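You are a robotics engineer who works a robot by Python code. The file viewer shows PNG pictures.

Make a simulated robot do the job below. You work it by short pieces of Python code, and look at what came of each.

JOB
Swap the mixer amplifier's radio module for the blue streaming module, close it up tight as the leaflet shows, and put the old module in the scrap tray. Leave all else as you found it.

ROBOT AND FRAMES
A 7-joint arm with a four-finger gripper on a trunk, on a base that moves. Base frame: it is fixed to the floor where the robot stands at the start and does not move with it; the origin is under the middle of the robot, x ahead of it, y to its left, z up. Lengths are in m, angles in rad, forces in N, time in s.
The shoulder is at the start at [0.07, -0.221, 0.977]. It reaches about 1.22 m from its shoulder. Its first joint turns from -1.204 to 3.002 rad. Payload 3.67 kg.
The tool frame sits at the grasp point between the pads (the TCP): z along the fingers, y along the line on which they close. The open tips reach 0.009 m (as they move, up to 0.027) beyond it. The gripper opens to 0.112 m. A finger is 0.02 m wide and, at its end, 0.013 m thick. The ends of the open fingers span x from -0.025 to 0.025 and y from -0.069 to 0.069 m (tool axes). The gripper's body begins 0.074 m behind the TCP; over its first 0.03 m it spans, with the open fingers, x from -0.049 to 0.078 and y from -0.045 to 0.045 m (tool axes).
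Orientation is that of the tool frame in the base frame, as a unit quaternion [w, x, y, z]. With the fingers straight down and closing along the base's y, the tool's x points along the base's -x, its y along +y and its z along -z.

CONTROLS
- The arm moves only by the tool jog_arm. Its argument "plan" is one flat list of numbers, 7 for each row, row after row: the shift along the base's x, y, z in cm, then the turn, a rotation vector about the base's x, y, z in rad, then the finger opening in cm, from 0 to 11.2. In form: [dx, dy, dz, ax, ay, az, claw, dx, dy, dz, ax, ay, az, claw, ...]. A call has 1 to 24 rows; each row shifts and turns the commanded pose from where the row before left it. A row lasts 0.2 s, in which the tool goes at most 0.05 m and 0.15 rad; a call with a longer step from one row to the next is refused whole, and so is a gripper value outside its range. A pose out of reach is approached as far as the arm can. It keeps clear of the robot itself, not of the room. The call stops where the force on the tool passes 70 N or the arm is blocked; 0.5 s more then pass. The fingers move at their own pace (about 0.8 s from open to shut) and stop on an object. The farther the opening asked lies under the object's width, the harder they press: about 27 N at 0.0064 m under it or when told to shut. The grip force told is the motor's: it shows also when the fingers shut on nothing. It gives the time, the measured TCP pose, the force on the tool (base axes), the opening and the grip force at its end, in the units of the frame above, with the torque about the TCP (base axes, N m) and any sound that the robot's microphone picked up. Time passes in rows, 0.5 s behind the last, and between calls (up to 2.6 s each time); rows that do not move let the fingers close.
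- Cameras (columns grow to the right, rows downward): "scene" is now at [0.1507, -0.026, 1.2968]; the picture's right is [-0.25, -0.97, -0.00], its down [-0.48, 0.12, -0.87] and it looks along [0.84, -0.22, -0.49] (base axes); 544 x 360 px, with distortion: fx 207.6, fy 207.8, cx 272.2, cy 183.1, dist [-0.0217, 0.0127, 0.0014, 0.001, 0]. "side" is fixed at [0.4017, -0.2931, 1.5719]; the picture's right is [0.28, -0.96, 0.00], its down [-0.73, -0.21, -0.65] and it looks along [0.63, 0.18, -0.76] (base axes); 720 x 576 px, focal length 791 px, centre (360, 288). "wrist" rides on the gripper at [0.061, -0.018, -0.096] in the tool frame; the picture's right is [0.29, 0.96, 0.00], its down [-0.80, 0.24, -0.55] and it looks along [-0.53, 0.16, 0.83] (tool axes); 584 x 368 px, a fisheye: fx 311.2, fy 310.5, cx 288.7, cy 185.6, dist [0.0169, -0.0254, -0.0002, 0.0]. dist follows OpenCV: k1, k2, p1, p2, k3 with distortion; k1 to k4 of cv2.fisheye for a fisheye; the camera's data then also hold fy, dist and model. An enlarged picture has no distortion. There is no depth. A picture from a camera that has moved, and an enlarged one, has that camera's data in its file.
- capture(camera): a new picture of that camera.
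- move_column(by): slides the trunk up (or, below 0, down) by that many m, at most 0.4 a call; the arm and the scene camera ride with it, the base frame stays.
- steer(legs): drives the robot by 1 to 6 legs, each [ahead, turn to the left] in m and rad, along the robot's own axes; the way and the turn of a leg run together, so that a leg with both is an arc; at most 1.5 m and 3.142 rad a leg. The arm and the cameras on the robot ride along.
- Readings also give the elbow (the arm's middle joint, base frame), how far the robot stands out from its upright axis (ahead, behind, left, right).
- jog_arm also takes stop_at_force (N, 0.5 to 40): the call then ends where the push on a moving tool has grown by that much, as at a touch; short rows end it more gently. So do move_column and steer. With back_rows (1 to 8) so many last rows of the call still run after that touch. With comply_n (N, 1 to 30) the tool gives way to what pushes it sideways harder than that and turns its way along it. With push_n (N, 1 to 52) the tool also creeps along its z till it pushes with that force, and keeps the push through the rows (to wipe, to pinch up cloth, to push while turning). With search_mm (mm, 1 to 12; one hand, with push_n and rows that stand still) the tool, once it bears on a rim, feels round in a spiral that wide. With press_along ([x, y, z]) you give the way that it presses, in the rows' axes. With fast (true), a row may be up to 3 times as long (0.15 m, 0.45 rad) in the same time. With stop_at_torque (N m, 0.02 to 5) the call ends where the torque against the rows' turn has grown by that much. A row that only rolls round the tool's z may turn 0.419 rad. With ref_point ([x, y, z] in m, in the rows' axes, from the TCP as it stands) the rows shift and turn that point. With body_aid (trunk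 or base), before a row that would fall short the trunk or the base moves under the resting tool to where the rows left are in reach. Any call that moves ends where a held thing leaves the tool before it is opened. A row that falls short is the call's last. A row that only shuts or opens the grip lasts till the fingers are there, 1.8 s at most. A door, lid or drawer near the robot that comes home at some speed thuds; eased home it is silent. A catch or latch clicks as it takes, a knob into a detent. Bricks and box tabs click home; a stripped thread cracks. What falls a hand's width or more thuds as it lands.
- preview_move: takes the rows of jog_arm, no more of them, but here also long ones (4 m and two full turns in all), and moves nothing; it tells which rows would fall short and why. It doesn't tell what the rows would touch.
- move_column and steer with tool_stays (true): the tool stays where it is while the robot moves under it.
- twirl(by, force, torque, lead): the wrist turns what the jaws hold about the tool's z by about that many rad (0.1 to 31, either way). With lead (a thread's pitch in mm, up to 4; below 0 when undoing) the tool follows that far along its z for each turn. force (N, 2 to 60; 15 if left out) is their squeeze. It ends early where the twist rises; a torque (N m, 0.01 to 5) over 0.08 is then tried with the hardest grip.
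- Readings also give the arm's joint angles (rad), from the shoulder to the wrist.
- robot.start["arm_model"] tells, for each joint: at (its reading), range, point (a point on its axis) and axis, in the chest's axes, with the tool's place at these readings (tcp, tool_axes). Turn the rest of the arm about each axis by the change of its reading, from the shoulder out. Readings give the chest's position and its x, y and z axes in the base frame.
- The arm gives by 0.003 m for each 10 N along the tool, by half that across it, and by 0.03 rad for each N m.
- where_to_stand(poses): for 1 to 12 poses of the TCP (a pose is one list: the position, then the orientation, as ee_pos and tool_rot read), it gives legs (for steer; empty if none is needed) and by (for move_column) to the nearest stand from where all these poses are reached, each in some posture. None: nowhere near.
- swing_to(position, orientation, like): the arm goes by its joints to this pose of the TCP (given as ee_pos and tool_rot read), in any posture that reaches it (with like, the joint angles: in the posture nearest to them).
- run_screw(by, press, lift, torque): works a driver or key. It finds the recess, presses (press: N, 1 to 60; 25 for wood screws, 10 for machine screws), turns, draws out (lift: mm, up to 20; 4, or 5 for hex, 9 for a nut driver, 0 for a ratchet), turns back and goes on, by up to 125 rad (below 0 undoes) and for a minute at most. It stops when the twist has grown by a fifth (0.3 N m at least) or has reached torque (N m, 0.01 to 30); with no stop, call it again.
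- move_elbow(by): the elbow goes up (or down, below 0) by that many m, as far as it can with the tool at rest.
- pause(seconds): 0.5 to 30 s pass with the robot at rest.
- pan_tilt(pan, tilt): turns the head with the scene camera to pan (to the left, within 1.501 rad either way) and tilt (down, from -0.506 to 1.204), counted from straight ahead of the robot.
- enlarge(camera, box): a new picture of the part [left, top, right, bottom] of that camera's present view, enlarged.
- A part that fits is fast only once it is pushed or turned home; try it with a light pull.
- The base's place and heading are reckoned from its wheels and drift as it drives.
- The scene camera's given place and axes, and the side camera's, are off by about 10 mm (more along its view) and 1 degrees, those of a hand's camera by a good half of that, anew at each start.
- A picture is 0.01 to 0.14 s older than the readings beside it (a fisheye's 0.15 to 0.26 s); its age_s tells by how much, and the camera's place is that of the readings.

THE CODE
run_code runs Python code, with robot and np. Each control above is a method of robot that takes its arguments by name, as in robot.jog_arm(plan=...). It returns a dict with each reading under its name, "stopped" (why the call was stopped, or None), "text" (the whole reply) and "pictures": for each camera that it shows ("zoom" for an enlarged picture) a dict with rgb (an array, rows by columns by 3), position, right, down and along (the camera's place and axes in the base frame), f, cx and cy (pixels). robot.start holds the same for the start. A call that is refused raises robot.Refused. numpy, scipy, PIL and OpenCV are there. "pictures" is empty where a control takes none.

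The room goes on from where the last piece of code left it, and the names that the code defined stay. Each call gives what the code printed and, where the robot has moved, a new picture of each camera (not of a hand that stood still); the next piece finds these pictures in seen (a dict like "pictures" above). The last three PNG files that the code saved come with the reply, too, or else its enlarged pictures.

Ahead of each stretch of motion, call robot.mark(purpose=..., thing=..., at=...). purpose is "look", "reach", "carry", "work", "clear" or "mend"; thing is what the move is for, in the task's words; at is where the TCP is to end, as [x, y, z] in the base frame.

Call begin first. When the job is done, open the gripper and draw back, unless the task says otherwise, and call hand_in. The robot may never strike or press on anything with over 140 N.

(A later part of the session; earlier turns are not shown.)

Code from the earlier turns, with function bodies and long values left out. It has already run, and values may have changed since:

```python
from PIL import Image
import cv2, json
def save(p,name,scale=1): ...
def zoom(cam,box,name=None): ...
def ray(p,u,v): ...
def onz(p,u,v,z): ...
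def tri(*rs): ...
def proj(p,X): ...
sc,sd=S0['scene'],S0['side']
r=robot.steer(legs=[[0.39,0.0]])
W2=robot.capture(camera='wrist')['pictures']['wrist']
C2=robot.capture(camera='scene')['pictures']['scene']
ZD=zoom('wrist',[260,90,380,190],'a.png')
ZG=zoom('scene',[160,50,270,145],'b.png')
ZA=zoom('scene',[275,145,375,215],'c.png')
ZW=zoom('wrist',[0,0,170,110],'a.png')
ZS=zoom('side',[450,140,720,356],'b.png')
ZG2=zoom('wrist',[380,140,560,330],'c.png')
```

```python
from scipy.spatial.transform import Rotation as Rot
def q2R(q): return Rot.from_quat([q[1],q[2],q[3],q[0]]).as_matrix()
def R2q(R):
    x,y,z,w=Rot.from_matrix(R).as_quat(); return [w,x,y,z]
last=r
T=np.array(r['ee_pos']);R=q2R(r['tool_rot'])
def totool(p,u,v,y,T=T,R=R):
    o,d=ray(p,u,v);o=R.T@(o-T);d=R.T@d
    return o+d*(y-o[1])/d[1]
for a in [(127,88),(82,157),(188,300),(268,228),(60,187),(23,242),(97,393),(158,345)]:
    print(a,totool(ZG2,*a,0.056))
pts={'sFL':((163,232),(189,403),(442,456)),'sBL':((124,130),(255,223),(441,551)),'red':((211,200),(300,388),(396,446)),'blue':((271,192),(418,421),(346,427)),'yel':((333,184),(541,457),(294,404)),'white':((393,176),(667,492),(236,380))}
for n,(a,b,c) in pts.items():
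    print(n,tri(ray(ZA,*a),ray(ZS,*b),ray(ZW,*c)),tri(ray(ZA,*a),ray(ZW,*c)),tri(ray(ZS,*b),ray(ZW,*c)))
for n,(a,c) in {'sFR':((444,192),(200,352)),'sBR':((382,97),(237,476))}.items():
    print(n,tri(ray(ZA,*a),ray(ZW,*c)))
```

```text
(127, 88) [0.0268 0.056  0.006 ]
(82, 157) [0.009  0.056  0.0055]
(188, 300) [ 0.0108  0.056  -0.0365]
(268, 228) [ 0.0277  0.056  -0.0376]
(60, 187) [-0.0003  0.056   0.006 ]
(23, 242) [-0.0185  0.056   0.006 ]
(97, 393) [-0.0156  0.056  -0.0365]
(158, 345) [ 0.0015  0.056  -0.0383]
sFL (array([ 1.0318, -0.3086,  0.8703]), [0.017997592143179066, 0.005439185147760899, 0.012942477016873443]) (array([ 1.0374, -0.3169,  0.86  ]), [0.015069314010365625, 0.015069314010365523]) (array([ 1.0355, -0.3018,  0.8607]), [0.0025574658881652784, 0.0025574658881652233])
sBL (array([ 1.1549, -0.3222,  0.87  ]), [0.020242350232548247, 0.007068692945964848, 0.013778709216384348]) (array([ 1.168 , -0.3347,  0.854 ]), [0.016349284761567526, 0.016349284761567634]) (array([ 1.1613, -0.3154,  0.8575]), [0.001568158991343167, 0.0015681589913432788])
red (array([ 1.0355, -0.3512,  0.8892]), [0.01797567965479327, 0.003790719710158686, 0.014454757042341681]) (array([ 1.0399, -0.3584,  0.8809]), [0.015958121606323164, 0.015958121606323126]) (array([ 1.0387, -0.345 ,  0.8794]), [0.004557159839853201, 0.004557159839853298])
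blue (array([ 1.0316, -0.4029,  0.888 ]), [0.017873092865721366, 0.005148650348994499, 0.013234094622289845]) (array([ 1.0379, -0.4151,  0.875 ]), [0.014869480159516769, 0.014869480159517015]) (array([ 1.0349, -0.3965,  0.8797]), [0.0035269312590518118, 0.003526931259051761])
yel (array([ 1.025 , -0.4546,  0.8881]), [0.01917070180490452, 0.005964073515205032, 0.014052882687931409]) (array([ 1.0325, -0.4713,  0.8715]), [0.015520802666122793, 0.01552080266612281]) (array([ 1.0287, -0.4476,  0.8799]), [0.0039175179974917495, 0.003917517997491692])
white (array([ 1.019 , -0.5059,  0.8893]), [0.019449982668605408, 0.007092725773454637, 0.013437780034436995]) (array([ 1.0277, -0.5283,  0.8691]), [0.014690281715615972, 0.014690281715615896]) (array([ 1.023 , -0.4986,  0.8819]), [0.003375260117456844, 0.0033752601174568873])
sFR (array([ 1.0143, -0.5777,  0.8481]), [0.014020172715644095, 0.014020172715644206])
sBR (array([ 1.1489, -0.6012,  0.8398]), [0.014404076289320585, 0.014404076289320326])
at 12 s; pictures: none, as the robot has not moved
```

```python
from scipy.spatial.transform import Slerp
from scipy.ndimage import gaussian_filter1d
def Rz(a): return Rot.from_rotvec([0,0,a]).as_matrix()
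R0=np.diag([-1.,1,-1])
def down(yaw): return Rz(yaw)@R0
ST={'r':last,'claw':11.2}
def cur(): 
    r=ST['r']; return np.array(r['ee_pos']),q2R(r['tool_rot'])
def brief(r):
    ks=['clock','ee_pos','tool_rot','wrist_force','torque','opening','grasp_force','joint angles','elbow','stopped']
    print(' | '.join(f"{k}={r.get(k)}" for k in ks))
    extra=[l for l in r['text'].split('\n') if not any(l.startswith(s) for s in ['clock','ee_pos','tool_rot','wrist_force','torque:','opening','grasp_force','joint angles','elbow','trunk travel','robot x','stands out','chest','head pan'])]
    if extra: print('   >>',extra)
def upd(r,show=True):
    ST['r']=r
    if show: brief(r)
    return r
def mkrows(wps,v=0.04,w=0.12,smooth=0.8,start=None,claw0=None):
    """wps: list of (pos,R or None,claw or None). smooth path, eased ends"""
    p0,Ra=start if start is not None else cur()
    P=[p0];Rs=[Ra];C=[ST['claw'] if claw0 is None else claw0]
    for p,R_,c in wps:
        P.append(np.array(p,float));Rs.append(Rs[-1] if R_ is None else R_);C.append(C[-1] if c is None else c)
    t=[0]
    for i in range(1,len(P)):
        t.append(t[-1]+max(np.linalg.norm(P[i]-P[i-1])/v,Rot.from_matrix(Rs[i]@Rs[i-1].T).magnitude()/w,1e-3))
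    t=np.array(t);L=t[-1]
    n=int(np.ceil(L+(1.0 if L>1.5 else 0)))
    wts=np.ones(n)
    if n>=3: wts[0]=wts[-1]=0.5
    s=np.concatenate([[0],np.cumsum(wts)])/wts.sum()*L
    fine=np.linspace(0,L,600)
    PF=np.array([np.interp(fine,t,np.array(P)[:,k]) for k in range(3)]).T
    if smooth>0 and len(P)>2:
        sg=min(smooth/L*600,150); pad=int(4*sg)+1; pad=min(pad,599)
        ext=np.vstack([2*PF[0]-PF[pad:0:-1],PF,2*PF[-1]-PF[-2:-pad-2:-1]])
        PF=gaussian_filter1d(ext,sg,axis=0)[pad:pad+600]
    PS=np.array([np.interp(s,fine,PF[:,k]) for k in range(3)]).T
    PS[0]=P[0];PS[-1]=P[-1]
    RS=Slerp(t,Rot.from_matrix(np.array(Rs)))(np.clip(s,0,L))
    rows=[]
    for i in range(1,n+1):
        k=min(np.searchsorted(t,s[i]-1e-9),len(C)-1)
        rows.append(list((PS[i]-PS[i-1])*100)+list((RS[i]*RS[i-1].inv()).as_rotvec())+[C[max(k,1)]])
    return rows
def flat(rows): return [float(x) for r_ in rows for x in r_]
def run(rows,show=True,**kw):
    r=None
    for i in range(0,len(rows),24):
        r=robot.jog_arm(plan=flat(rows[i:i+24]),**kw); ST['claw']=rows[i:i+24][-1][6]; upd(r,show)
        if r['stopped']: break
    return r
def go(wps,v=0.04,w=0.12,smooth=0.8,**kw): return run(mkrows(wps,v,w,smooth),**kw)
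def pre(rows):
    t=robot.preview_move(plan=flat(rows[:24]))['text']; print(t); return t
PICS={}
def snap(key,cam,box=None,name=None):
    p=dict(robot.capture(camera=cam)['pictures'][cam]) if box is None else dict(zoom(cam,box))
    p['cam']=cam;p['T'],p['R']=cur();PICS[key]=p
    if name: save(p,name)
    return p
for k,p,c in [('ZA',ZA,'scene'),('ZW',ZW,'wrist'),('ZS',ZS,'side'),('ZD',ZD,'wrist'),('W2',W2,'wrist'),('C2',C2,'scene'),('ZG',ZG,'scene'),('ZG2',ZG2,'wrist')]:
    p['cam']=c;p['T'],p['R']=cur();PICS[k]=p
# extra still pictures for calibration before the hand moves
snap('W2b','wrist',[10,0,110,80]);snap('W2t','wrist',[165,105,265,195])
snap('C2a','scene',[280,150,335,205]);snap('C2b','scene',[315,155,370,200]);snap('C2m','scene',[300,215,350,255])
snap('S2a','side',[470,200,620,320]);snap('S2b','side',[590,240,720,360]);snap('S2m','side',[440,400,560,496])
RK=down(-np.pi/2-0.09)
rows=mkrows([([1.01,-0.25,1.19],down(-1.1),5.5),([1.005,-0.35,1.05],RK,5.5)])
pre(rows)
robot.mark(purpose='reach',thing='red knob',at=[1.005,-0.35,1.05])
run(rows)
```

```text
every row is in reach
clock=15.1 | ee_pos=[1.0055, -0.3509, 1.0488] | tool_rot=[-0.001, 0.737, 0.676, 0.0] | wrist_force=[-0.7, -0.1, 0.8] | torque=[0.0, -0.01, 0.0] | opening=0.0548 | grasp_force=0.1 | joint angles=[2.608, -0.005, -0.278, 2.072, 0.267, -0.572, 1.19] | elbow=[0.7433, -0.2309, 1.6572] | stopped=None
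   >> ["joints allow a turn about the tool's z of: [1.222, -5.411]"]
at 15 s; pictures: scene, wrist, side, 048_zoom.png, 049_zoom.png, 050_zoom.png
```

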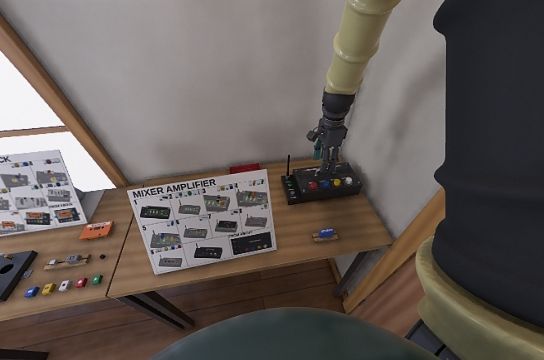

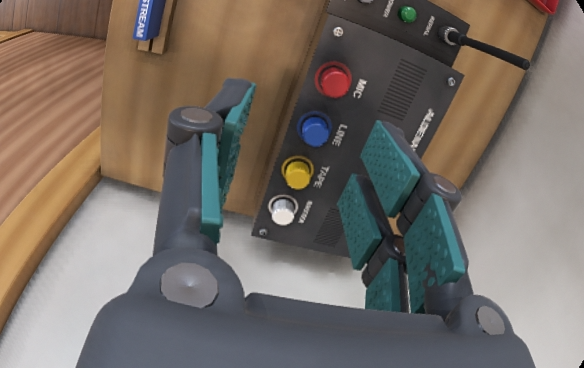

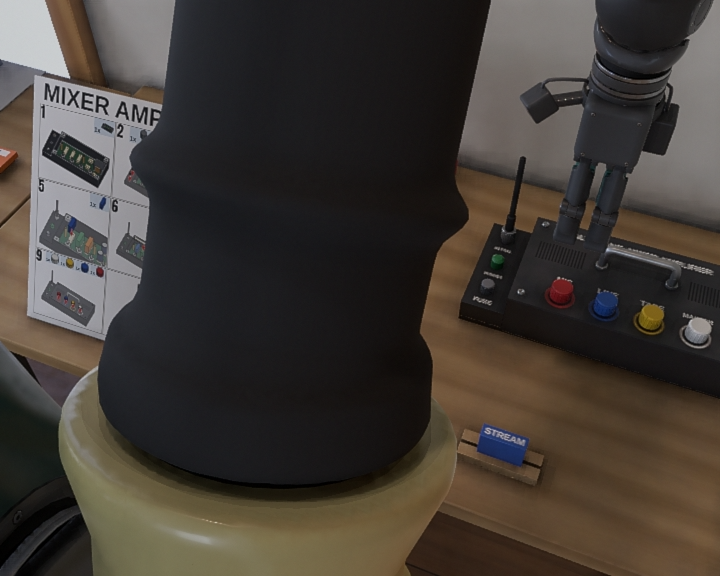

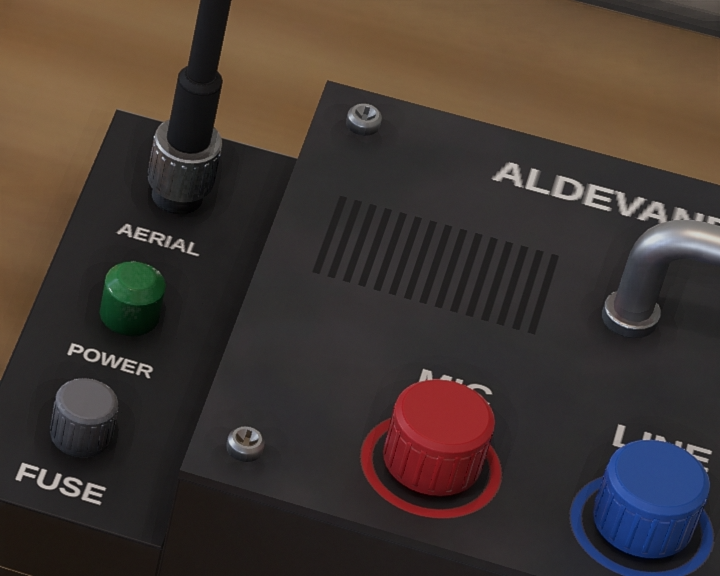

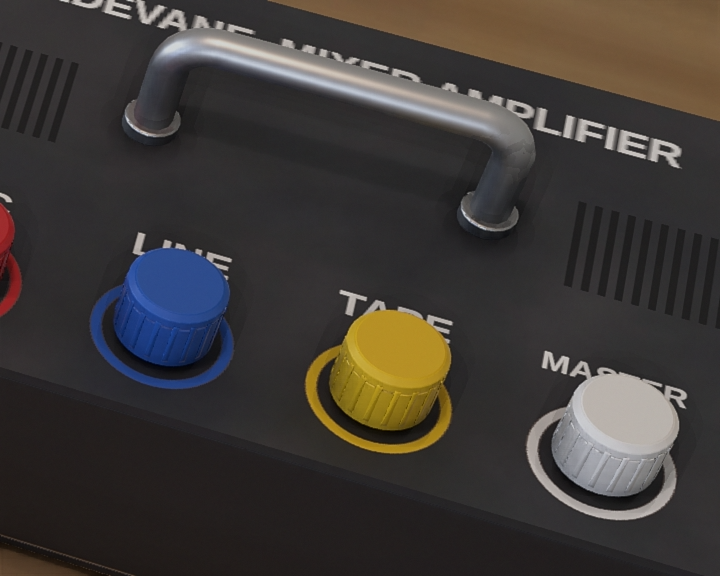

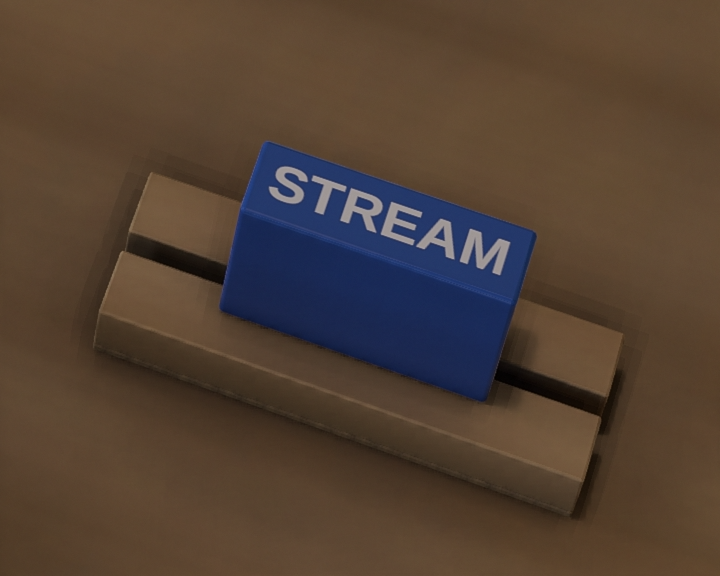

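```python
snap('W3','wrist')
snap('W3a','wrist',[305,0,475,130],'a.png');snap('W3b','wrist',[240,105,370,250],'b.png');snap('W3m','wrist',[110,0,200,70])
snap('S3g','side',[500,40,720,260],'c.png');snap('C3g','scene',[290,100,370,190]);0
```

```text
at 15 s; pictures: a.png, b.png, c.png
```

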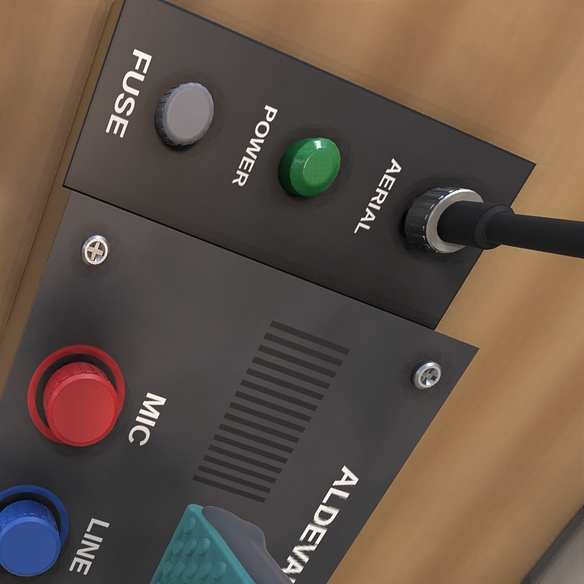

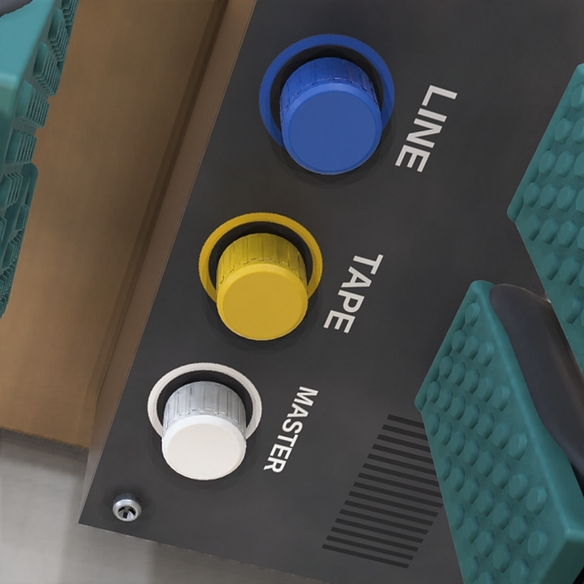

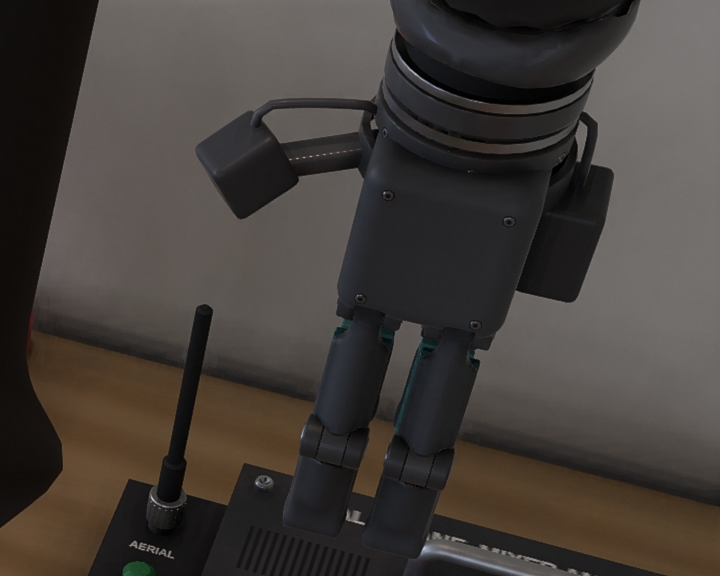

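```python
save(PICS['W2b'],'a.png');save(PICS['C2a'],'b.png');save(PICS['C2b'],'c.png')
```

```text
at 15 s; pictures: a.png, b.png, c.png
```

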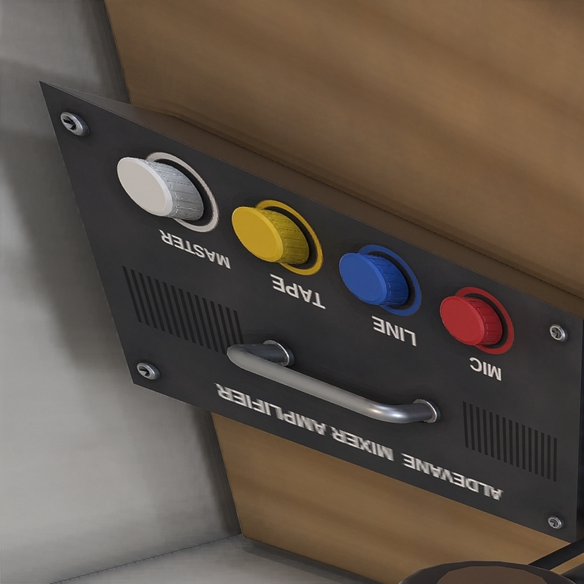

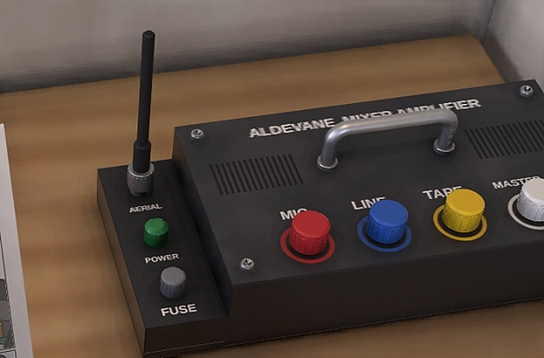

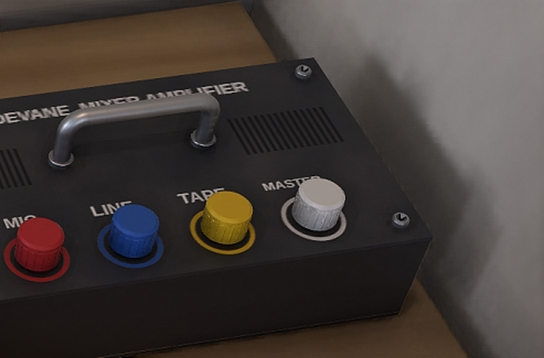

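```python
from scipy.optimize import least_squares
OBS=[]
def ob(key,**kw):
    for n,uv in kw.items(): OBS.append((key,n,uv))
ob('W3a',sFL=(95,250),sBL=(428,375),lBL=(479,348),red=(83,409),fuse=(188,114),dBL=(537,163),v1=(274,320),v2=(350,348),v3=(263,502),v4=(192,479))
ob('W3b',blue=(331,128),yel=(262,302),white=(204,447),sFR=(126,509),lFR=(79,523))
ob('S2a',sFL=(245,438),sBL=(364,114),lBL=(328,81),lFL=(180,472),red=(444,412),blue=(657,474),dBL=(116,110),fuse=(86,398),v2=(340,196),v1=(313,271),v3=(558,256),v4=(536,333))
ob('S2b',blue=(177,281),yel=(397,344),white=(625,410))
ob('W2b',sFR=(70,122),sBR=(146,370),sFL=(557,331),sBL=(555,523),lFR=(39,81),lBR=(133,383),white=(140,185),yel=(255,233),blue=(361,278),red=(461,320))
ob('C2a',sFL=(247,263),sBL=(196,133),red=(310,222),blue=(387,212),yel=(464,201),lBL=(173,128),dBL=(97,169),sBR=(527,90))
ob('C2b',sBR=(303,70),sFR=(400,218),white=(322,191),yel=(228,203),blue=(135,216),red=(40,230),lFR=(433,237),lBR=(313,58))
CAL={'wrist':np.zeros(6),'scene':np.zeros(6),'side':np.zeros(6)}
def fix(p,cal=None):
    c=(cal or CAL)[p['cam']]
    A=np.array([p['right'],p['down'],p['along']],float).T
    U,_,Vt=np.linalg.svd(A);A=U@Vt
    q=dict(p);q['position']=np.array(p['position'])+A@c[3:]
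    A2=A@Rot.from_rotvec(c[:3]).as_matrix()
    q['right'],q['down'],q['along']=A2.T
    return q
PTS={}
SAMEZ=[['sFL','sBL','sFR','sBR'],['lBL','lFL','lFR','lBR','v1','v2','v3','v4'],['red','blue','yel','white']]
EXTRA=[]
def BA(show=True):
    names=sorted({n for k,n,uv in OBS})
    for n in names:
        if n not in PTS:
            rs=[]
            for k,m,uv in OBS:
                if m==n:
                    o,d=ray(fix(PICS[k]),*uv)
                    if n.startswith('t_'): o=PICS[k]['R'].T@(o-PICS[k]['T']);d=PICS[k]['R'].T@d
                    rs.append((o,d))
            if len(rs)>1 and np.linalg.norm(rs[0][1]-rs[-1][1])>0.02: PTS[n]=tri(*rs)[0]
            else: PTS[n]=rs[0][0]+rs[0][1]*np.linalg.norm(rs[0][0]-(np.zeros(3) if n.startswith('t_') else np.array([1.05,-0.4,0.88])))
    grp=lambda k:(PICS[k]['cam'],)+tuple(np.round(PICS[k]['T'],4))
    groups=sorted({grp(k) for k,n,uv in OBS if PICS[k]['cam']=='wrist'})
    x0=np.concatenate([CAL['wrist'],CAL['scene'],CAL['side']]+[PTS[n] for n in names]+[np.zeros(6*len(groups))])
    def unpack(x):
        cal={'wrist':x[:6],'scene':x[6:12],'side':x[12:18]}
        P={n:x[18+3*i:21+3*i] for i,n in enumerate(names)}
        G={g:x[18+3*len(names)+6*i:24+3*len(names)+6*i] for i,g in enumerate(groups)}
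        return cal,P,G
    def res(x,rep=False):
        cal,P,G=unpack(x);out=[];F={}
        for k,n,uv in OBS:
            tp=n.startswith('t_')
            if (k,tp) not in F:
                c=dict(cal)
                if PICS[k]['cam']=='wrist' and not tp: c['wrist']=cal['wrist']+G[grp(k)]
                F[k,tp]=fix(PICS[k],c)
            X=PICS[k]['T']+PICS[k]['R']@P[n] if tp else P[n]
            e=proj(F[k,tp],X)-uv
            s=1.5
            if tp: s=max(2.0,0.0005*PICS[k]['f']/np.linalg.norm(X-F[k,tp]['position']))
            out+=list(e/s)
            if rep and np.linalg.norm(e)/s>2.5: print('  big',k,n,e)
        for c,(sa,st) in {'wrist':(0.011,0.006),'scene':(0.02,0.012),'side':(0.02,0.015)}.items():
            out+=list(cal[c][:3]/sa)+list(cal[c][3:]/st)
        for g in G.values(): out+=list(g[:3]/0.002)+list(g[3:]/0.0005)
        for s in SAMEZ:
            s=[n for n in s if n in P]
            if s:
                m=np.mean([P[n][2] for n in s]);out+=[(P[n][2]-m)/0.0002 for n in s]
        for f in EXTRA: out+=list(f(P))
        out+=list((x[18:18+3*len(names)]-x0[18:18+3*len(names)])/0.5)
        return np.array(out)
    s=least_squares(res,x0,x_scale=0.001,loss='soft_l1',f_scale=2.0,max_nfev=40)
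    cal,P,G=unpack(s.x);CAL.update(cal);PTS.update(P)
    if show:
        res(s.x,True)
        cov=np.linalg.inv(s.jac.T@s.jac);sd_=np.sqrt(np.diag(cov))
        print('cost',s.cost,len(s.fun))
        for i,c in enumerate(['wrist','scene','side']): print(c,CAL[c],'+-',sd_[6*i:6*i+6])
        for i,n in enumerate(names): print(n,PTS[n],sd_[18+3*i:21+3*i])
BA()
snap('W3p','wrist',[325,110,435,280],'a.png');snap('W3q','wrist',[180,70,300,200],'b.png');save(PICS['C3g'],'c.png',1.5)
```

```text
cost 11.132830217905765 212
wrist [-0.0023 -0.0033  0.0003 -0.004  -0.0007 -0.0015] +- [0.0037 0.0056 0.0074 0.0029 0.0034 0.0051]
scene [-0.0026 -0.0209 -0.004  -0.0013  0.0123  0.0001] +- [0.0062 0.0078 0.0066 0.0062 0.0064 0.0074]
side [ 0.0074  0.0002  0.0031 -0.0029  0.0095 -0.0207] +- [0.0052 0.0069 0.0072 0.0061 0.0063 0.0096]
blue [ 1.036  -0.4036  0.8772] [0.0033 0.0037 0.0077]
dBL [ 1.1811 -0.2522  0.8238] [0.0045 0.003  0.0085]
fuse [ 1.0554 -0.2645  0.8398] [0.003  0.0023 0.0082]
lBL [ 1.1743 -0.308   0.8563] [0.0045 0.0033 0.008 ]
lBR [ 1.1449 -0.5804  0.8563] [0.0055 0.0066 0.008 ]
lFL [ 1.0225 -0.2921  0.8563] [0.0028 0.0024 0.008 ]
lFR [ 0.9941 -0.5643  0.8563] [0.004  0.0059 0.008 ]
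red [ 1.0417 -0.3514  0.8772] [0.0031 0.0031 0.0077]
sBL [ 1.1596 -0.3193  0.8603] [0.0043 0.0033 0.0079]
sBR [ 1.1326 -0.5651  0.8603] [0.0052 0.0062 0.0079]
sFL [ 1.0344 -0.306   0.8603] [0.0029 0.0026 0.0079]
sFR [ 1.0079 -0.5517  0.8603] [0.004  0.0057 0.0079]
v1 [ 1.1011 -0.3142  0.8563] [0.0037 0.003  0.008 ]
v2 [ 1.1307 -0.3173  0.8563] [0.004  0.0031 0.008 ]
v3 [ 1.1244 -0.3756  0.8563] [0.0041 0.0037 0.008 ]
v4 [ 1.0946 -0.3728  0.8563] [0.0038 0.0035 0.008 ]
white [ 1.0248 -0.5085  0.8772] [0.0038 0.0051 0.0077]
yel [ 1.0305 -0.4558  0.8772] [0.0036 0.0044 0.0077]
at 15 s; pictures: a.png, b.png, c.png
```

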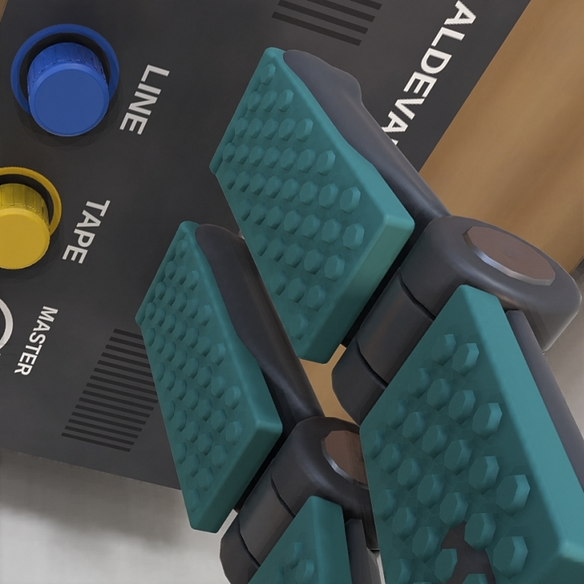

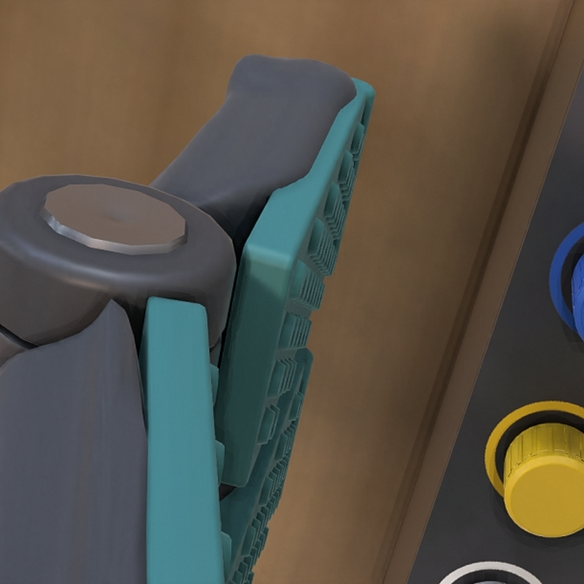

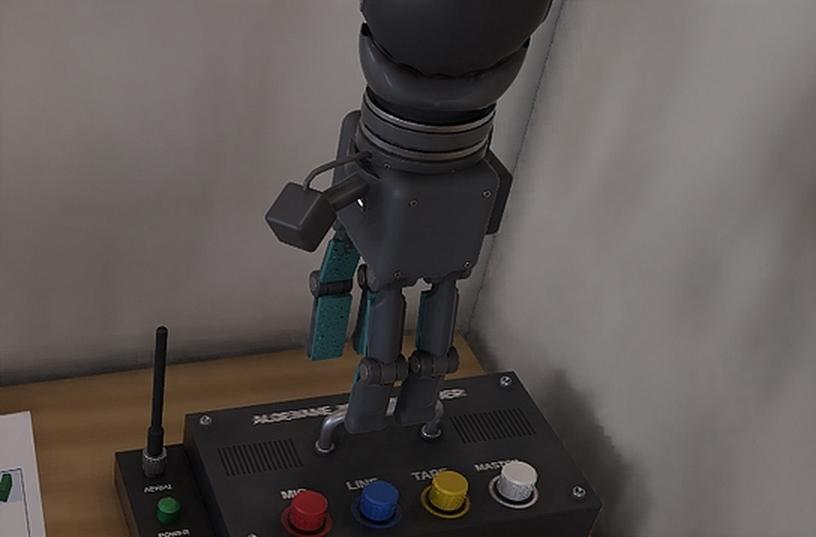

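```python
ob('ZG2',t_A1=(127,88),t_A2=(82,157),t_A3=(188,300),t_A4=(268,228),t_B2=(60,187),t_B1=(23,242),t_B4=(97,393),t_B3=(158,345))
ob('W3p',t_C1=(268,47),t_C2=(209,167),t_C3=(303,358),t_C4=(386,222),t_D2=(184,222),t_D1=(136,319),t_D4=(193,528),t_D3=(259,430))
ob('W3q',t_E1=(375,90),t_E4=(292,258),t_E3=(246,487),t_F2=(313,355))
ob('S3g',t_g1=(388,195),t_g2=(509,222),t_g3=(360,298),t_g4=(475,325))
ob('C3g',t_g1=(413/1.5,202/1.5),t_g2=(487/1.5,193/1.5),t_g3=(397/1.5,275/1.5),t_g4=(468/1.5,265/1.5))
def padcon(P):
    o=[];s=0.0003
    mx=np.array([-1,1,1]);my=np.array([1,-1,1])
    for i in '1234':
        o+=list((P['t_A'+i]*mx-P['t_B'+i])/s)+list((P['t_C'+i]*mx-P['t_D'+i])/s)
        d=P['t_A'+i]-P['t_C'+i]
        o+=[d[0]/s,(d[1]-(0.112-0.0548)/2)/0.0005,(d[2]-(P['t_A1']-P['t_C1'])[2])/0.0005]
        o+=[(P['t_C'+i][1]-0.0274-0.0005)/0.001]
    for i in '134': o+=list((P['t_C'+i]*my-P['t_E'+i])/s)
    o+=list((P['t_D2']*my-P['t_F2'])/s)
    o+=[(P['t_A1'][2]-0.0085)/0.001,(P['t_A1'][2]-P['t_A2'][2])/s,(P['t_A3'][2]-P['t_A4'][2])/s,(P['t_A4'][0]-0.0245)/0.001]
    o+=list((P['t_g1']*mx-P['t_g2'])/s)+list((P['t_g3']*mx-P['t_g4'])/s)
    return o
EXTRA[:]=[padcon]
for k,n,uv in OBS:
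    if n[:3] in('t_A','t_B'): PTS[n]=totool(PICS[k],*uv,0.056,PICS[k]['T'],PICS[k]['R'])
    if n[:3] in('t_C','t_D'): PTS[n]=totool(PICS[k],*uv,0.0274,PICS[k]['T'],PICS[k]['R'])
for i in '134': PTS['t_E'+i]=PTS['t_C'+i]*[1,-1,1]
PTS['t_F2']=PTS['t_D2']*[1,-1,1]
BA()
```

```text
cost 25.64239193515862 402
wrist [-0.0017 -0.0054  0.0042 -0.0039  0.0008 -0.0018] +- [0.003  0.0034 0.0027 0.0005 0.0008 0.0015]
scene [-0.0044 -0.0179 -0.0008 -0.0035  0.0095 -0.0007] +- [0.0046 0.0065 0.0034 0.0054 0.0043 0.0042]
side [ 0.0081  0.0093  0.0035 -0.0113  0.0097 -0.0201] +- [0.0044 0.004  0.0038 0.0038 0.0047 0.0044]
blue [ 1.0356 -0.4041  0.8781] [0.001  0.0012 0.0024]
dBL [ 1.1819 -0.2535  0.8242] [0.0023 0.0014 0.0035]
fuse [ 1.0559 -0.2651  0.84  ] [0.0012 0.001  0.003 ]
lBL [ 1.1746 -0.3093  0.8571] [0.0016 0.0013 0.0027]
lBR [ 1.1439 -0.5815  0.8571] [0.0018 0.0027 0.0027]
lFL [ 1.0223 -0.2924  0.8571] [0.0012 0.0009 0.0027]
lFR [ 0.9931 -0.5648  0.857 ] [0.0014 0.0023 0.0027]
red [ 1.0415 -0.3519  0.8781] [0.001  0.0011 0.0024]
sBL [ 1.16   -0.3205  0.8609] [0.0014 0.0013 0.0025]
sBR [ 1.1318 -0.5663  0.8609] [0.0017 0.0025 0.0026]
sFL [ 1.0345 -0.3065  0.8609] [0.0009 0.001  0.0025]
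sFR [ 1.007  -0.5524  0.8609] [0.0014 0.0022 0.0026]
t_A1 [0.0237 0.055  0.0085] [0.0004 0.0006 0.001 ]
t_A2 [0.0048 0.0552 0.0086] [0.0003 0.0006 0.001 ]
t_A3 [ 0.0054  0.0573 -0.0345] [0.0003 0.0006 0.0012]
t_A4 [ 0.0234  0.0574 -0.0345] [0.0004 0.0006 0.0012]
t_B1 [-0.0237  0.055   0.0086] [0.0004 0.0006 0.001 ]
t_B2 [-0.0048  0.0551  0.0086] [0.0004 0.0006 0.0011]
t_B3 [-0.0053  0.0576 -0.0348] [0.0004 0.0007 0.0012]
t_B4 [-0.0233  0.0574 -0.0342] [0.0004 0.0007 0.0012]
t_C1 [0.0237 0.0265 0.0239] [0.0004 0.0004 0.0011]
t_C2 [0.0048 0.0265 0.0238] [0.0003 0.0005 0.0012]
t_C3 [ 0.0054  0.0281 -0.0191] [0.0003 0.0004 0.0012]
t_C4 [ 0.0233  0.0281 -0.0188] [0.0004 0.0004 0.0012]
t_D1 [-0.0237  0.0264  0.0239] [0.0004 0.0005 0.0012]
t_D2 [-0.0049  0.0265  0.0238] [0.0003 0.0004 0.0012]
t_D3 [-0.0055  0.0281 -0.0191] [0.0004 0.0005 0.0012]
t_D4 [-0.0233  0.028  -0.0188] [0.0005 0.0005 0.0012]
t_E1 [ 0.0236 -0.0265  0.0239] [0.0004 0.0004 0.0012]
t_E3 [ 0.0054 -0.028  -0.0191] [0.0004 0.0005 0.0012]
t_E4 [ 0.0234 -0.0281 -0.0188] [0.0004 0.0005 0.0012]
t_F2 [-0.005  -0.0265  0.0238] [0.0004 0.0005 0.0013]
t_g1 [ 0.0192 -0.0469 -0.1278] [0.0005 0.004  0.0031]
t_g2 [-0.0192 -0.0469 -0.1278] [0.0005 0.004  0.0031]
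t_g3 [ 0.0192 -0.0469 -0.0857] [0.0005 0.0038 0.0031]
t_g4 [-0.0192 -0.0469 -0.0857] [0.0005 0.0038 0.0031]
v1 [ 1.1012 -0.3151  0.8571] [0.0013 0.0011 0.0027]
v2 [ 1.1309 -0.3183  0.8571] [0.0014 0.0012 0.0027]
v3 [ 1.1245 -0.3767  0.8571] [0.0015 0.0014 0.0027]
v4 [ 1.0946 -0.3737  0.8571] [0.0013 0.0013 0.0027]
white [ 1.0242 -0.5091  0.8782] [0.0012 0.0018 0.0025]
yel [ 1.03   -0.4564  0.8782] [0.0011 0.0015 0.0025]
at 15 s; pictures: none, as the robot has not moved
```

```python
def projN(p,X):
    p=fix(p);X=np.asarray(X,float)-p['position']
    c=np.stack([X@p['right'],X@p['down'],X@p['along']],-1)
    if p.get('dist') is not None:
        K=np.array([[p['f'],0,p['cx']],[0,p.get('fy',p['f']),p['cy']],[0,0,1.]]);d=np.array(p['dist'],float)
        fn=cv2.fisheye.projectPoints if 'fish' in str(p.get('model','')) else cv2.projectPoints
        return fn(c.reshape(-1,1,3),np.zeros(3),np.zeros(3),K,d[:4] if fn is cv2.fisheye.projectPoints else d)[0].reshape(c.shape[:-1]+(2,))
    return np.stack([p['cx']+p['f']*c[...,0]/c[...,2],p['cy']+p['f']*c[...,1]/c[...,2]],-1)
def ortho(p,z,xr,yr,res,grid=0.05,name=None,marks=()):
    xs=np.arange(xr[1],xr[0],-res);ys=np.arange(yr[1],yr[0],-res)
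    X=np.stack(np.broadcast_arrays(xs[:,None],ys[None,:],z),-1)
    uv=projN(p,X).astype(np.float32)
    im=cv2.remap(np.ascontiguousarray(p['rgb']),uv[...,0],uv[...,1],cv2.INTER_CUBIC)
    if grid:
        ov=im.copy()
        for x in np.arange(np.ceil(xr[0]/grid)*grid,xr[1],grid):
            i=int(round((xr[1]-x)/res));cv2.line(ov,(0,i),(im.shape[1],i),(0,255,255),1);cv2.putText(im,f'{x:.3f}',(2,i-2),0,0.38,(255,255,0),1)
        for y in np.arange(np.ceil(yr[0]/grid)*grid,yr[1],grid):
            j=int(round((yr[1]-y)/res));cv2.line(ov,(j,0),(j,im.shape[0]),(0,255,255),1);cv2.putText(im,f'{y:.3f}',(j+2,10),0,0.38,(255,255,0),1)
        im=cv2.addWeighted(im,0.75,ov,0.25,0)
    for m in marks: cv2.drawMarker(im,(int(round((yr[1]-m[1])/res)),int(round((xr[1]-m[0])/res))),(255,0,255),0,10,1)
    if name: Image.fromarray(im).save(name)
    return im
def P_on(key,u,v,z): return onz(fix(PICS[key]),u,v,z)
def P_tri(*a): return tri(*[ray(fix(PICS[k]),u,v) for k,u,v in a])
print(P_tri(('ZS',24,476),('ZA',82,307)))
print('holder',P_tri(('S2m',150,173),('W3m',0,0)))
snap('C3t','scene',[270,150,410,270])
ortho(PICS['C3t'],0.79,(0.72,1.35),(-0.72,-0.1),0.001,name='a.png')
ortho(PICS['W2'],0.79,(0.72,1.38),(-0.72,0.45),0.0013,name='b.png')
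save(PICS['W3m'],'c.png')
```

```text
(array([ 1.0306, -0.2383,  0.7908]), [0.00047812946915247304, 0.00047812946915256385])
holder (array([ 0.8214, -0.2869,  0.8716]), [0.009076627368645361, 0.009076627368645307])
at 15 s; pictures: a.png, b.png, c.png
```

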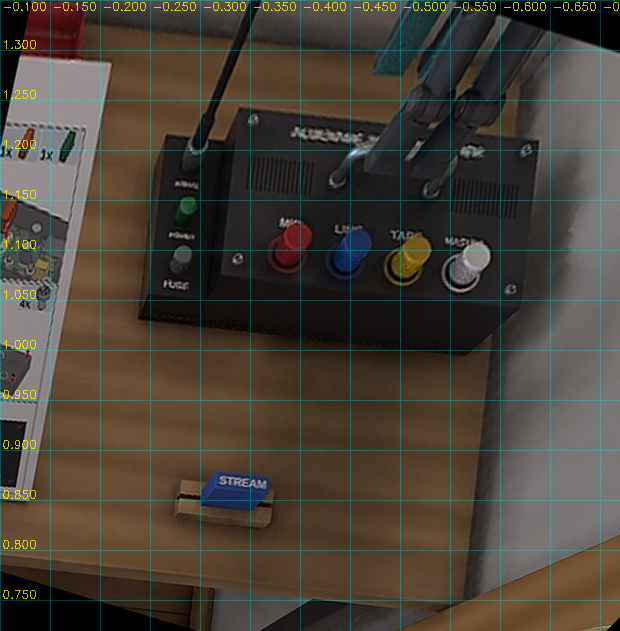

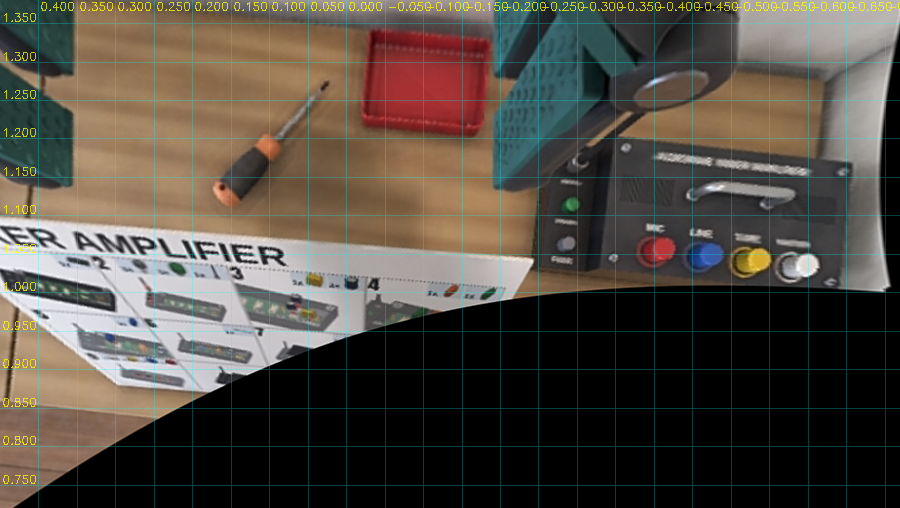

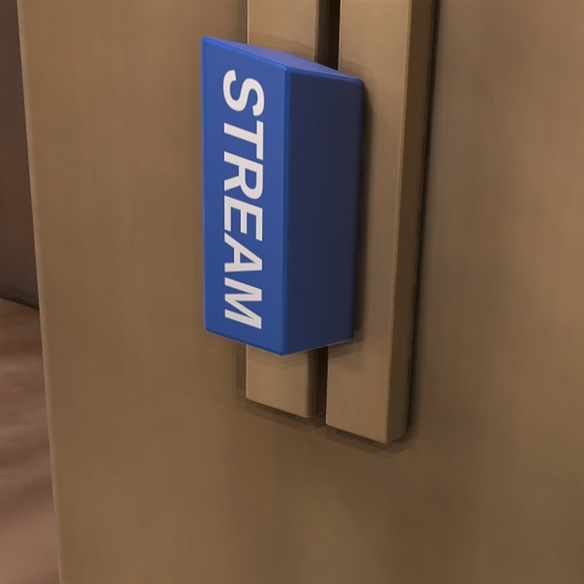

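```python
snap('C3f','scene',[305,235,415,325],'a.png');snap('C3w','scene',[325,60,435,260],'b.png');snap('W3w','wrist',[0,60,270,330],'c.png');0
```

```text
at 15 s; pictures: a.png, b.png, c.png
```

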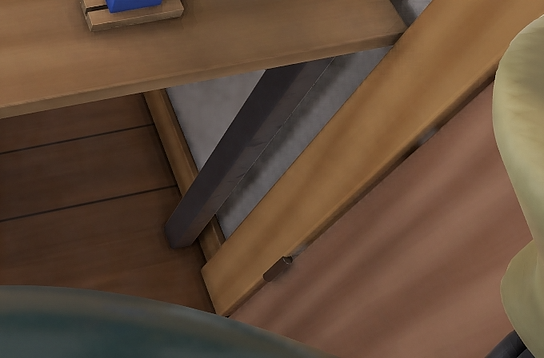

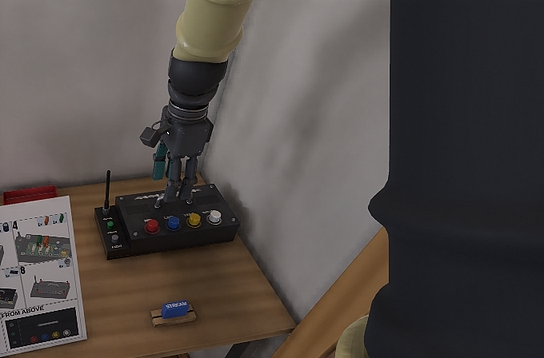

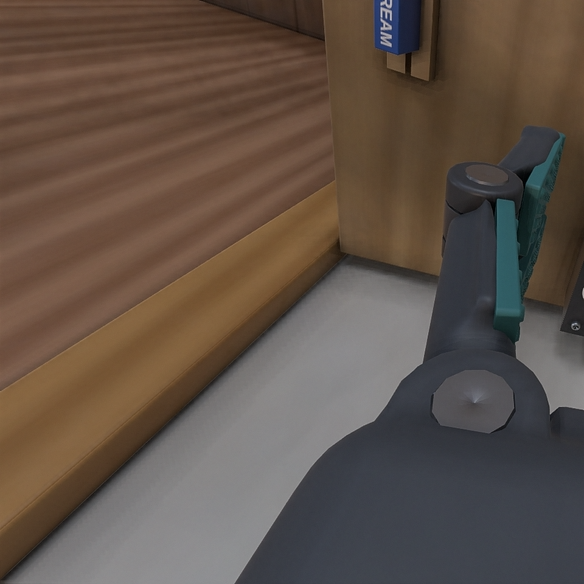

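```python
U=np.array([0.9942,-0.1075,0]);V=np.array([0.1075,0.9942,0]);A0=np.array([1.0345,-0.3065,0])
d=PTS['sBL']-PTS['sFL']+PTS['sBR']-PTS['sFR'];e=PTS['sFL']-PTS['sFR']+PTS['sBL']-PTS['sBR']
print(np.arctan2(d[1],d[0]),np.arctan2(-e[0],e[1]))
def uv_(P): P=np.array(P);return np.array([(P-A0)@U,(P-A0)@V,P[2]])
for a in [(143,93),(181,192),(200,270),(218,316)]: print(a,P_on('C3f',*a,0),uv_(P_on('C3f',*a,0)))
for a in [(166,89),(198,172)]: print(a,[uv_(P_on('C3f',*a,z)) for z in (0.06,0.08,0.1)])
print('table corner',uv_(P_on('W3w',340,251,0.79)),uv_(P_on('W3w',560,305,0.79)),uv_(P_on('C3f',406,27,0.79)))
fr=P_on('C3f',200,270,0)
for a in [(345,256),(5,580),(340,240),(0,550)]:
    o,d=ray(fix(PICS['W3w']),*a);t=((fr-o)@U)/(d@U);print(a,uv_(o+t*d))
print({n:uv_(PTS[n]) for n in ['sFR','sBR','lFR','lBR','white']})
print('table front',[uv_(P_on('C3f',*a,0.79)) for a in [(0,106),(380,33)]],'under',[uv_(P_on('C3f',*a,z)) for a in [(0,119)] for z in (0.76,0.765,0.755)])
```

```text
-0.11083903469526665 -0.11292165588864259
(143, 93) [ 1.0389 -0.5915  0.    ] [ 0.035  -0.2829  0.    ]
(181, 192) [ 0.8599 -0.5728  0.    ] [-0.1449 -0.2835  0.    ]
(200, 270) [ 0.7429 -0.5429  0.    ] [-0.2645 -0.2664  0.    ]
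(218, 316) [ 0.677  -0.5371  0.    ] [-0.3306 -0.2677  0.    ]
(166, 89) [array([ 0.0111, -0.3063,  0.06  ]), array([ 0.0034, -0.2989,  0.08  ]), array([-0.0044, -0.2915,  0.1   ])]
(198, 172) [array([-0.1361, -0.304 ,  0.06  ]), array([-0.1418, -0.2967,  0.08  ]), array([-0.1475, -0.2894,  0.1   ])]
table corner [-0.2589 -0.2849  0.79  ] [-0.0148 -0.2852  0.79  ] [-0.2565 -0.2842  0.79  ]
(345, 256) [-0.2645 -0.3053  0.772 ]
(5, 580) [-0.2645 -0.3081  1.0736]
(340, 240) [-0.2645 -0.279   0.779 ]
(0, 550) [-0.2645 -0.2884  1.0676]
{'sFR': array([-0.0009, -0.2475,  0.8609]), 'sBR': array([ 0.1246, -0.2478,  0.8609]), 'lFR': array([-0.0134, -0.2612,  0.857 ]), 'lBR': array([ 0.1383, -0.2617,  0.8571]), 'white': array([ 0.0115, -0.2025,  0.8782])}
table front [array([-0.2592,  0.1132,  0.79  ]), array([-0.2575, -0.2567,  0.79  ])] under [array([-0.2588,  0.1114,  0.76  ]), array([-0.2608,  0.1122,  0.765 ]), array([-0.2569,  0.1106,  0.755 ])]
at 15 s; pictures: none, as the robot has not moved
```

```python
ang=-0.112;U=np.array([np.cos(ang),np.sin(ang),0]);V=np.array([-np.sin(ang),np.cos(ang),0])
def W(u,v,z): return A0+u*U+v*V+np.array([0,0,z])
def show(n,t): print(n,t[0],uv_(t[0]),np.round(t[1],4))
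show('footL',P_tri(('S2b',151,120),('W2b',424,410),('C2b',61,160)))
show('footR',P_tri(('S2b',488,213),('W2b',277,352),('C2b',203,140)))
show('aerial',P_tri(('C2a',149,32),('S3g',204,309)))
for k,uvs in [('S2b',[(260,57),(420,97)]),('C2b',[(100,115),(180,103)]),('W2b',[(280,377),(350,403)])]:
    for a in uvs:
        o,d=ray(fix(PICS[k]),*a);t=(0.0705-(o-A0)@U)/(d@U);print(k,uv_(o+t*d))
sd['cam']='side';PICS['S0']=sd
show('leaf TR',P_tri(('S0',384,157),('C2',267.5,169),('W2',161.5,24)))
show('leaf TL',P_tri(('S0',34,75),('C2',126.5,190.5),('W2',513,163)))
print('base plate',uv_(P_on('S0',389,295,0.792)),uv_(P_on('S0',336,414,0.792)))
print('tray',uv_(P_on('S0',436,217,0.79)),uv_(P_on('S0',456,172,0.79)))
print({n:uv_(PTS[n]) for n in ['dBL','lFL','lBL','red','blue','yel','white']})
```

```text
footL [ 1.1055 -0.3963  0.8604] [ 0.0806 -0.0813  0.8604] [0.0005 0.0004 0.0008]
footR [ 1.0962 -0.4808  0.8604] [ 0.0808 -0.1663  0.8604] [0.0009 0.0003 0.0006]
aerial [ 1.1469 -0.2749  0.9711] [0.1081 0.0439 0.9711] [0.0006 0.0006]
S2b [ 0.0705 -0.1005  0.9021]
S2b [ 0.0705 -0.1391  0.9034]
C2b [ 0.0705 -0.0944  0.9005]
C2b [ 0.0705 -0.1403  0.9015]
W2b [ 0.0705 -0.1136  0.9194]
W2b [ 0.0705 -0.0795  0.9183]
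leaf TR [ 0.9983 -0.1411  1.0574] [-0.0544  0.1603  1.0574] [0.0018 0.0031 0.0015]
leaf TL [1.027  0.2816 1.0577] [-0.0731  0.5835  1.0577] [0.0009 0.0045 0.0052]
base plate [-0.0105  0.1643  0.792 ] [-0.2045  0.1558  0.792 ]
tray [0.1557 0.1553 0.79  ] [0.2614 0.159  0.79  ]
{'dBL': array([0.1406, 0.0691, 0.8242]), 'lFL': array([-0.0137,  0.0126,  0.8571]), 'lBL': array([0.1395, 0.0129, 0.8571]), 'red': array([ 0.0121, -0.0443,  0.8781]), 'blue': array([ 0.012 , -0.0968,  0.8781]), 'yel': array([ 0.0123, -0.1494,  0.8782]), 'white': array([ 0.0124, -0.2025,  0.8782])}
at 15 s; pictures: none, as the robot has not moved
```

```python
RK=down(-np.pi/2+ang)
tgt=W(0.0807,-0.124,0.899)
robot.mark(purpose='reach',thing='mixer amplifier handle',at=list(tgt))
go([(W(0.0807,-0.124,0.96),RK,3.6),(tgt,RK,3.6)],v=0.03,smooth=0.6)
snap('W4','wrist');snap('W4a','wrist',[200,60,440,300],'a.png');snap('S4g','side',[520,110,720,330],'b.png');snap('C4g','scene',[295,125,365,195],'c.png');0
```

```text
clock=18.0 | ee_pos=[1.1, -0.4384, 0.8974] | tool_rot=[0.002, 0.746, 0.666, 0.001] | wrist_force=[0.3, 0.1, 0.4] | torque=[0.01, -0.03, 0.02] | opening=0.0361 | grasp_force=0.0 | joint angles=[2.255, 0.15, -0.288, 1.763, 0.274, -0.501, 1.141] | elbow=[0.8654, -0.3101, 1.5219] | stopped=None
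   >> ["joints allow a turn about the tool's z of: [2.443, -5.236]"]
at 18 s; pictures: scene, wrist, side, a.png, b.png, c.png
```

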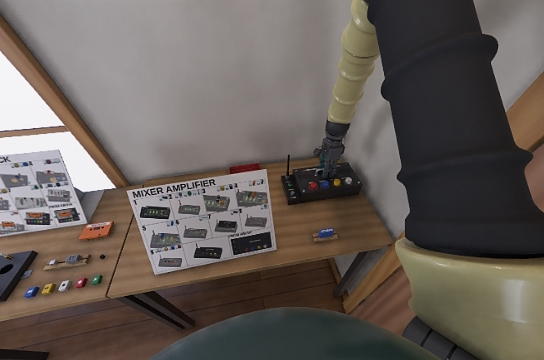

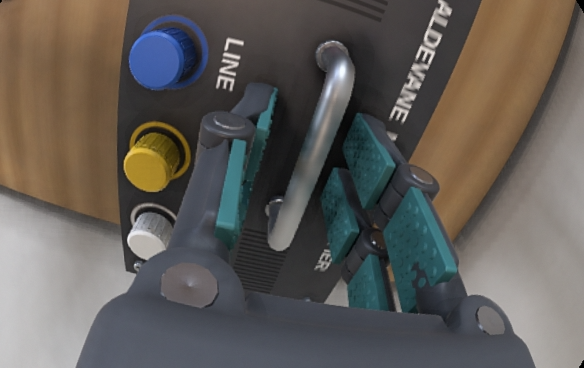

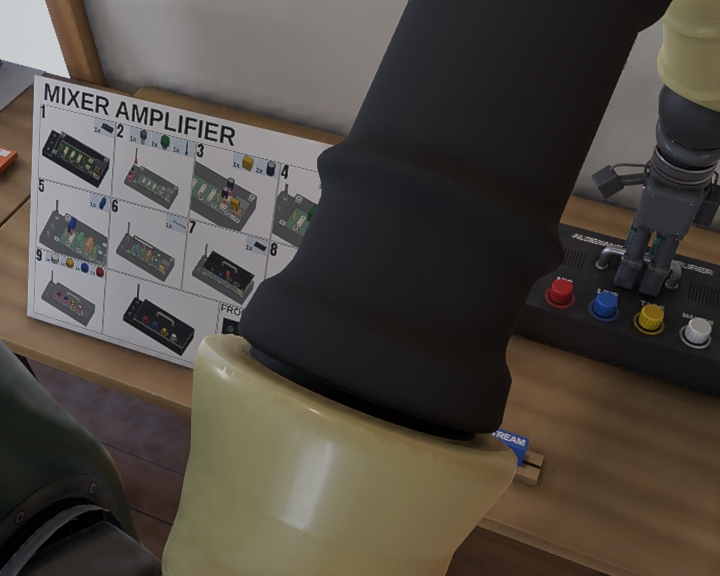

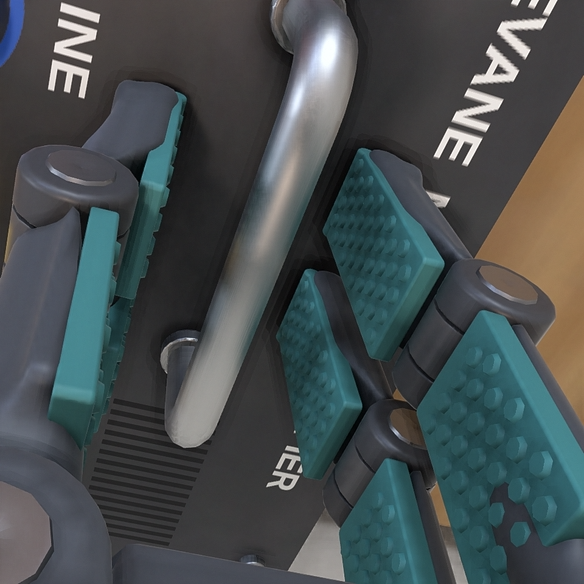

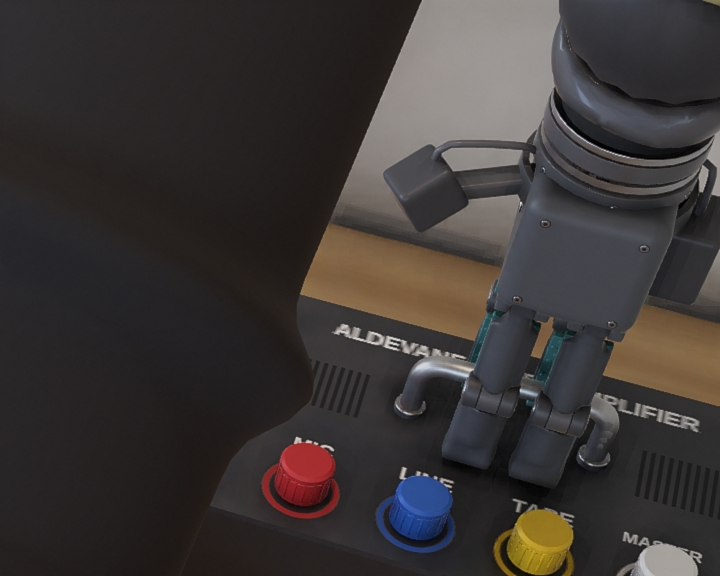

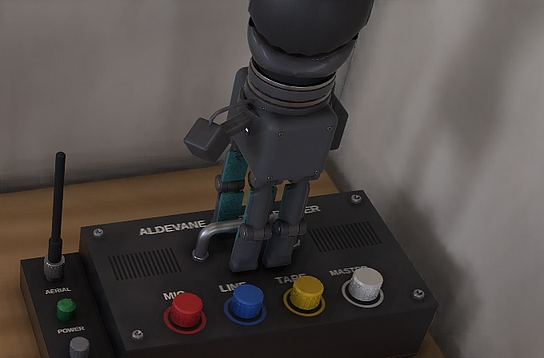

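```python
snap('W4b','wrist',[110,10,250,150],'a.png');snap('W4c','wrist',[100,130,230,280],'b.png');snap('W4d','wrist',[290,0,420,90],'c.png')
print(PTS['blue'],[ (n,projN(PICS['W4b'],PTS[n])) for n in ['blue','yel']],[(n,projN(PICS['W4c'],PTS[n])) for n in ['yel','white','sFR']],[(n,projN(PICS['W4d'],PTS[n])) for n in ['v3','v4']])
```

```text
[ 1.0356 -0.4041  0.8781] [('blue', array([226.0873, 261.4033])), ('yel', array([223.1622, 642.9043]))] [('yel', array([238.4925, 158.6373])), ('white', array([235.1705, 433.0442])), ('sFR', array([204.9695, 513.3112]))] [('v3', array([356.0048, 213.5186])), ('v4', array([ 83.2366, 120.0165]))]
at 18 s; pictures: a.png, b.png, c.png
```

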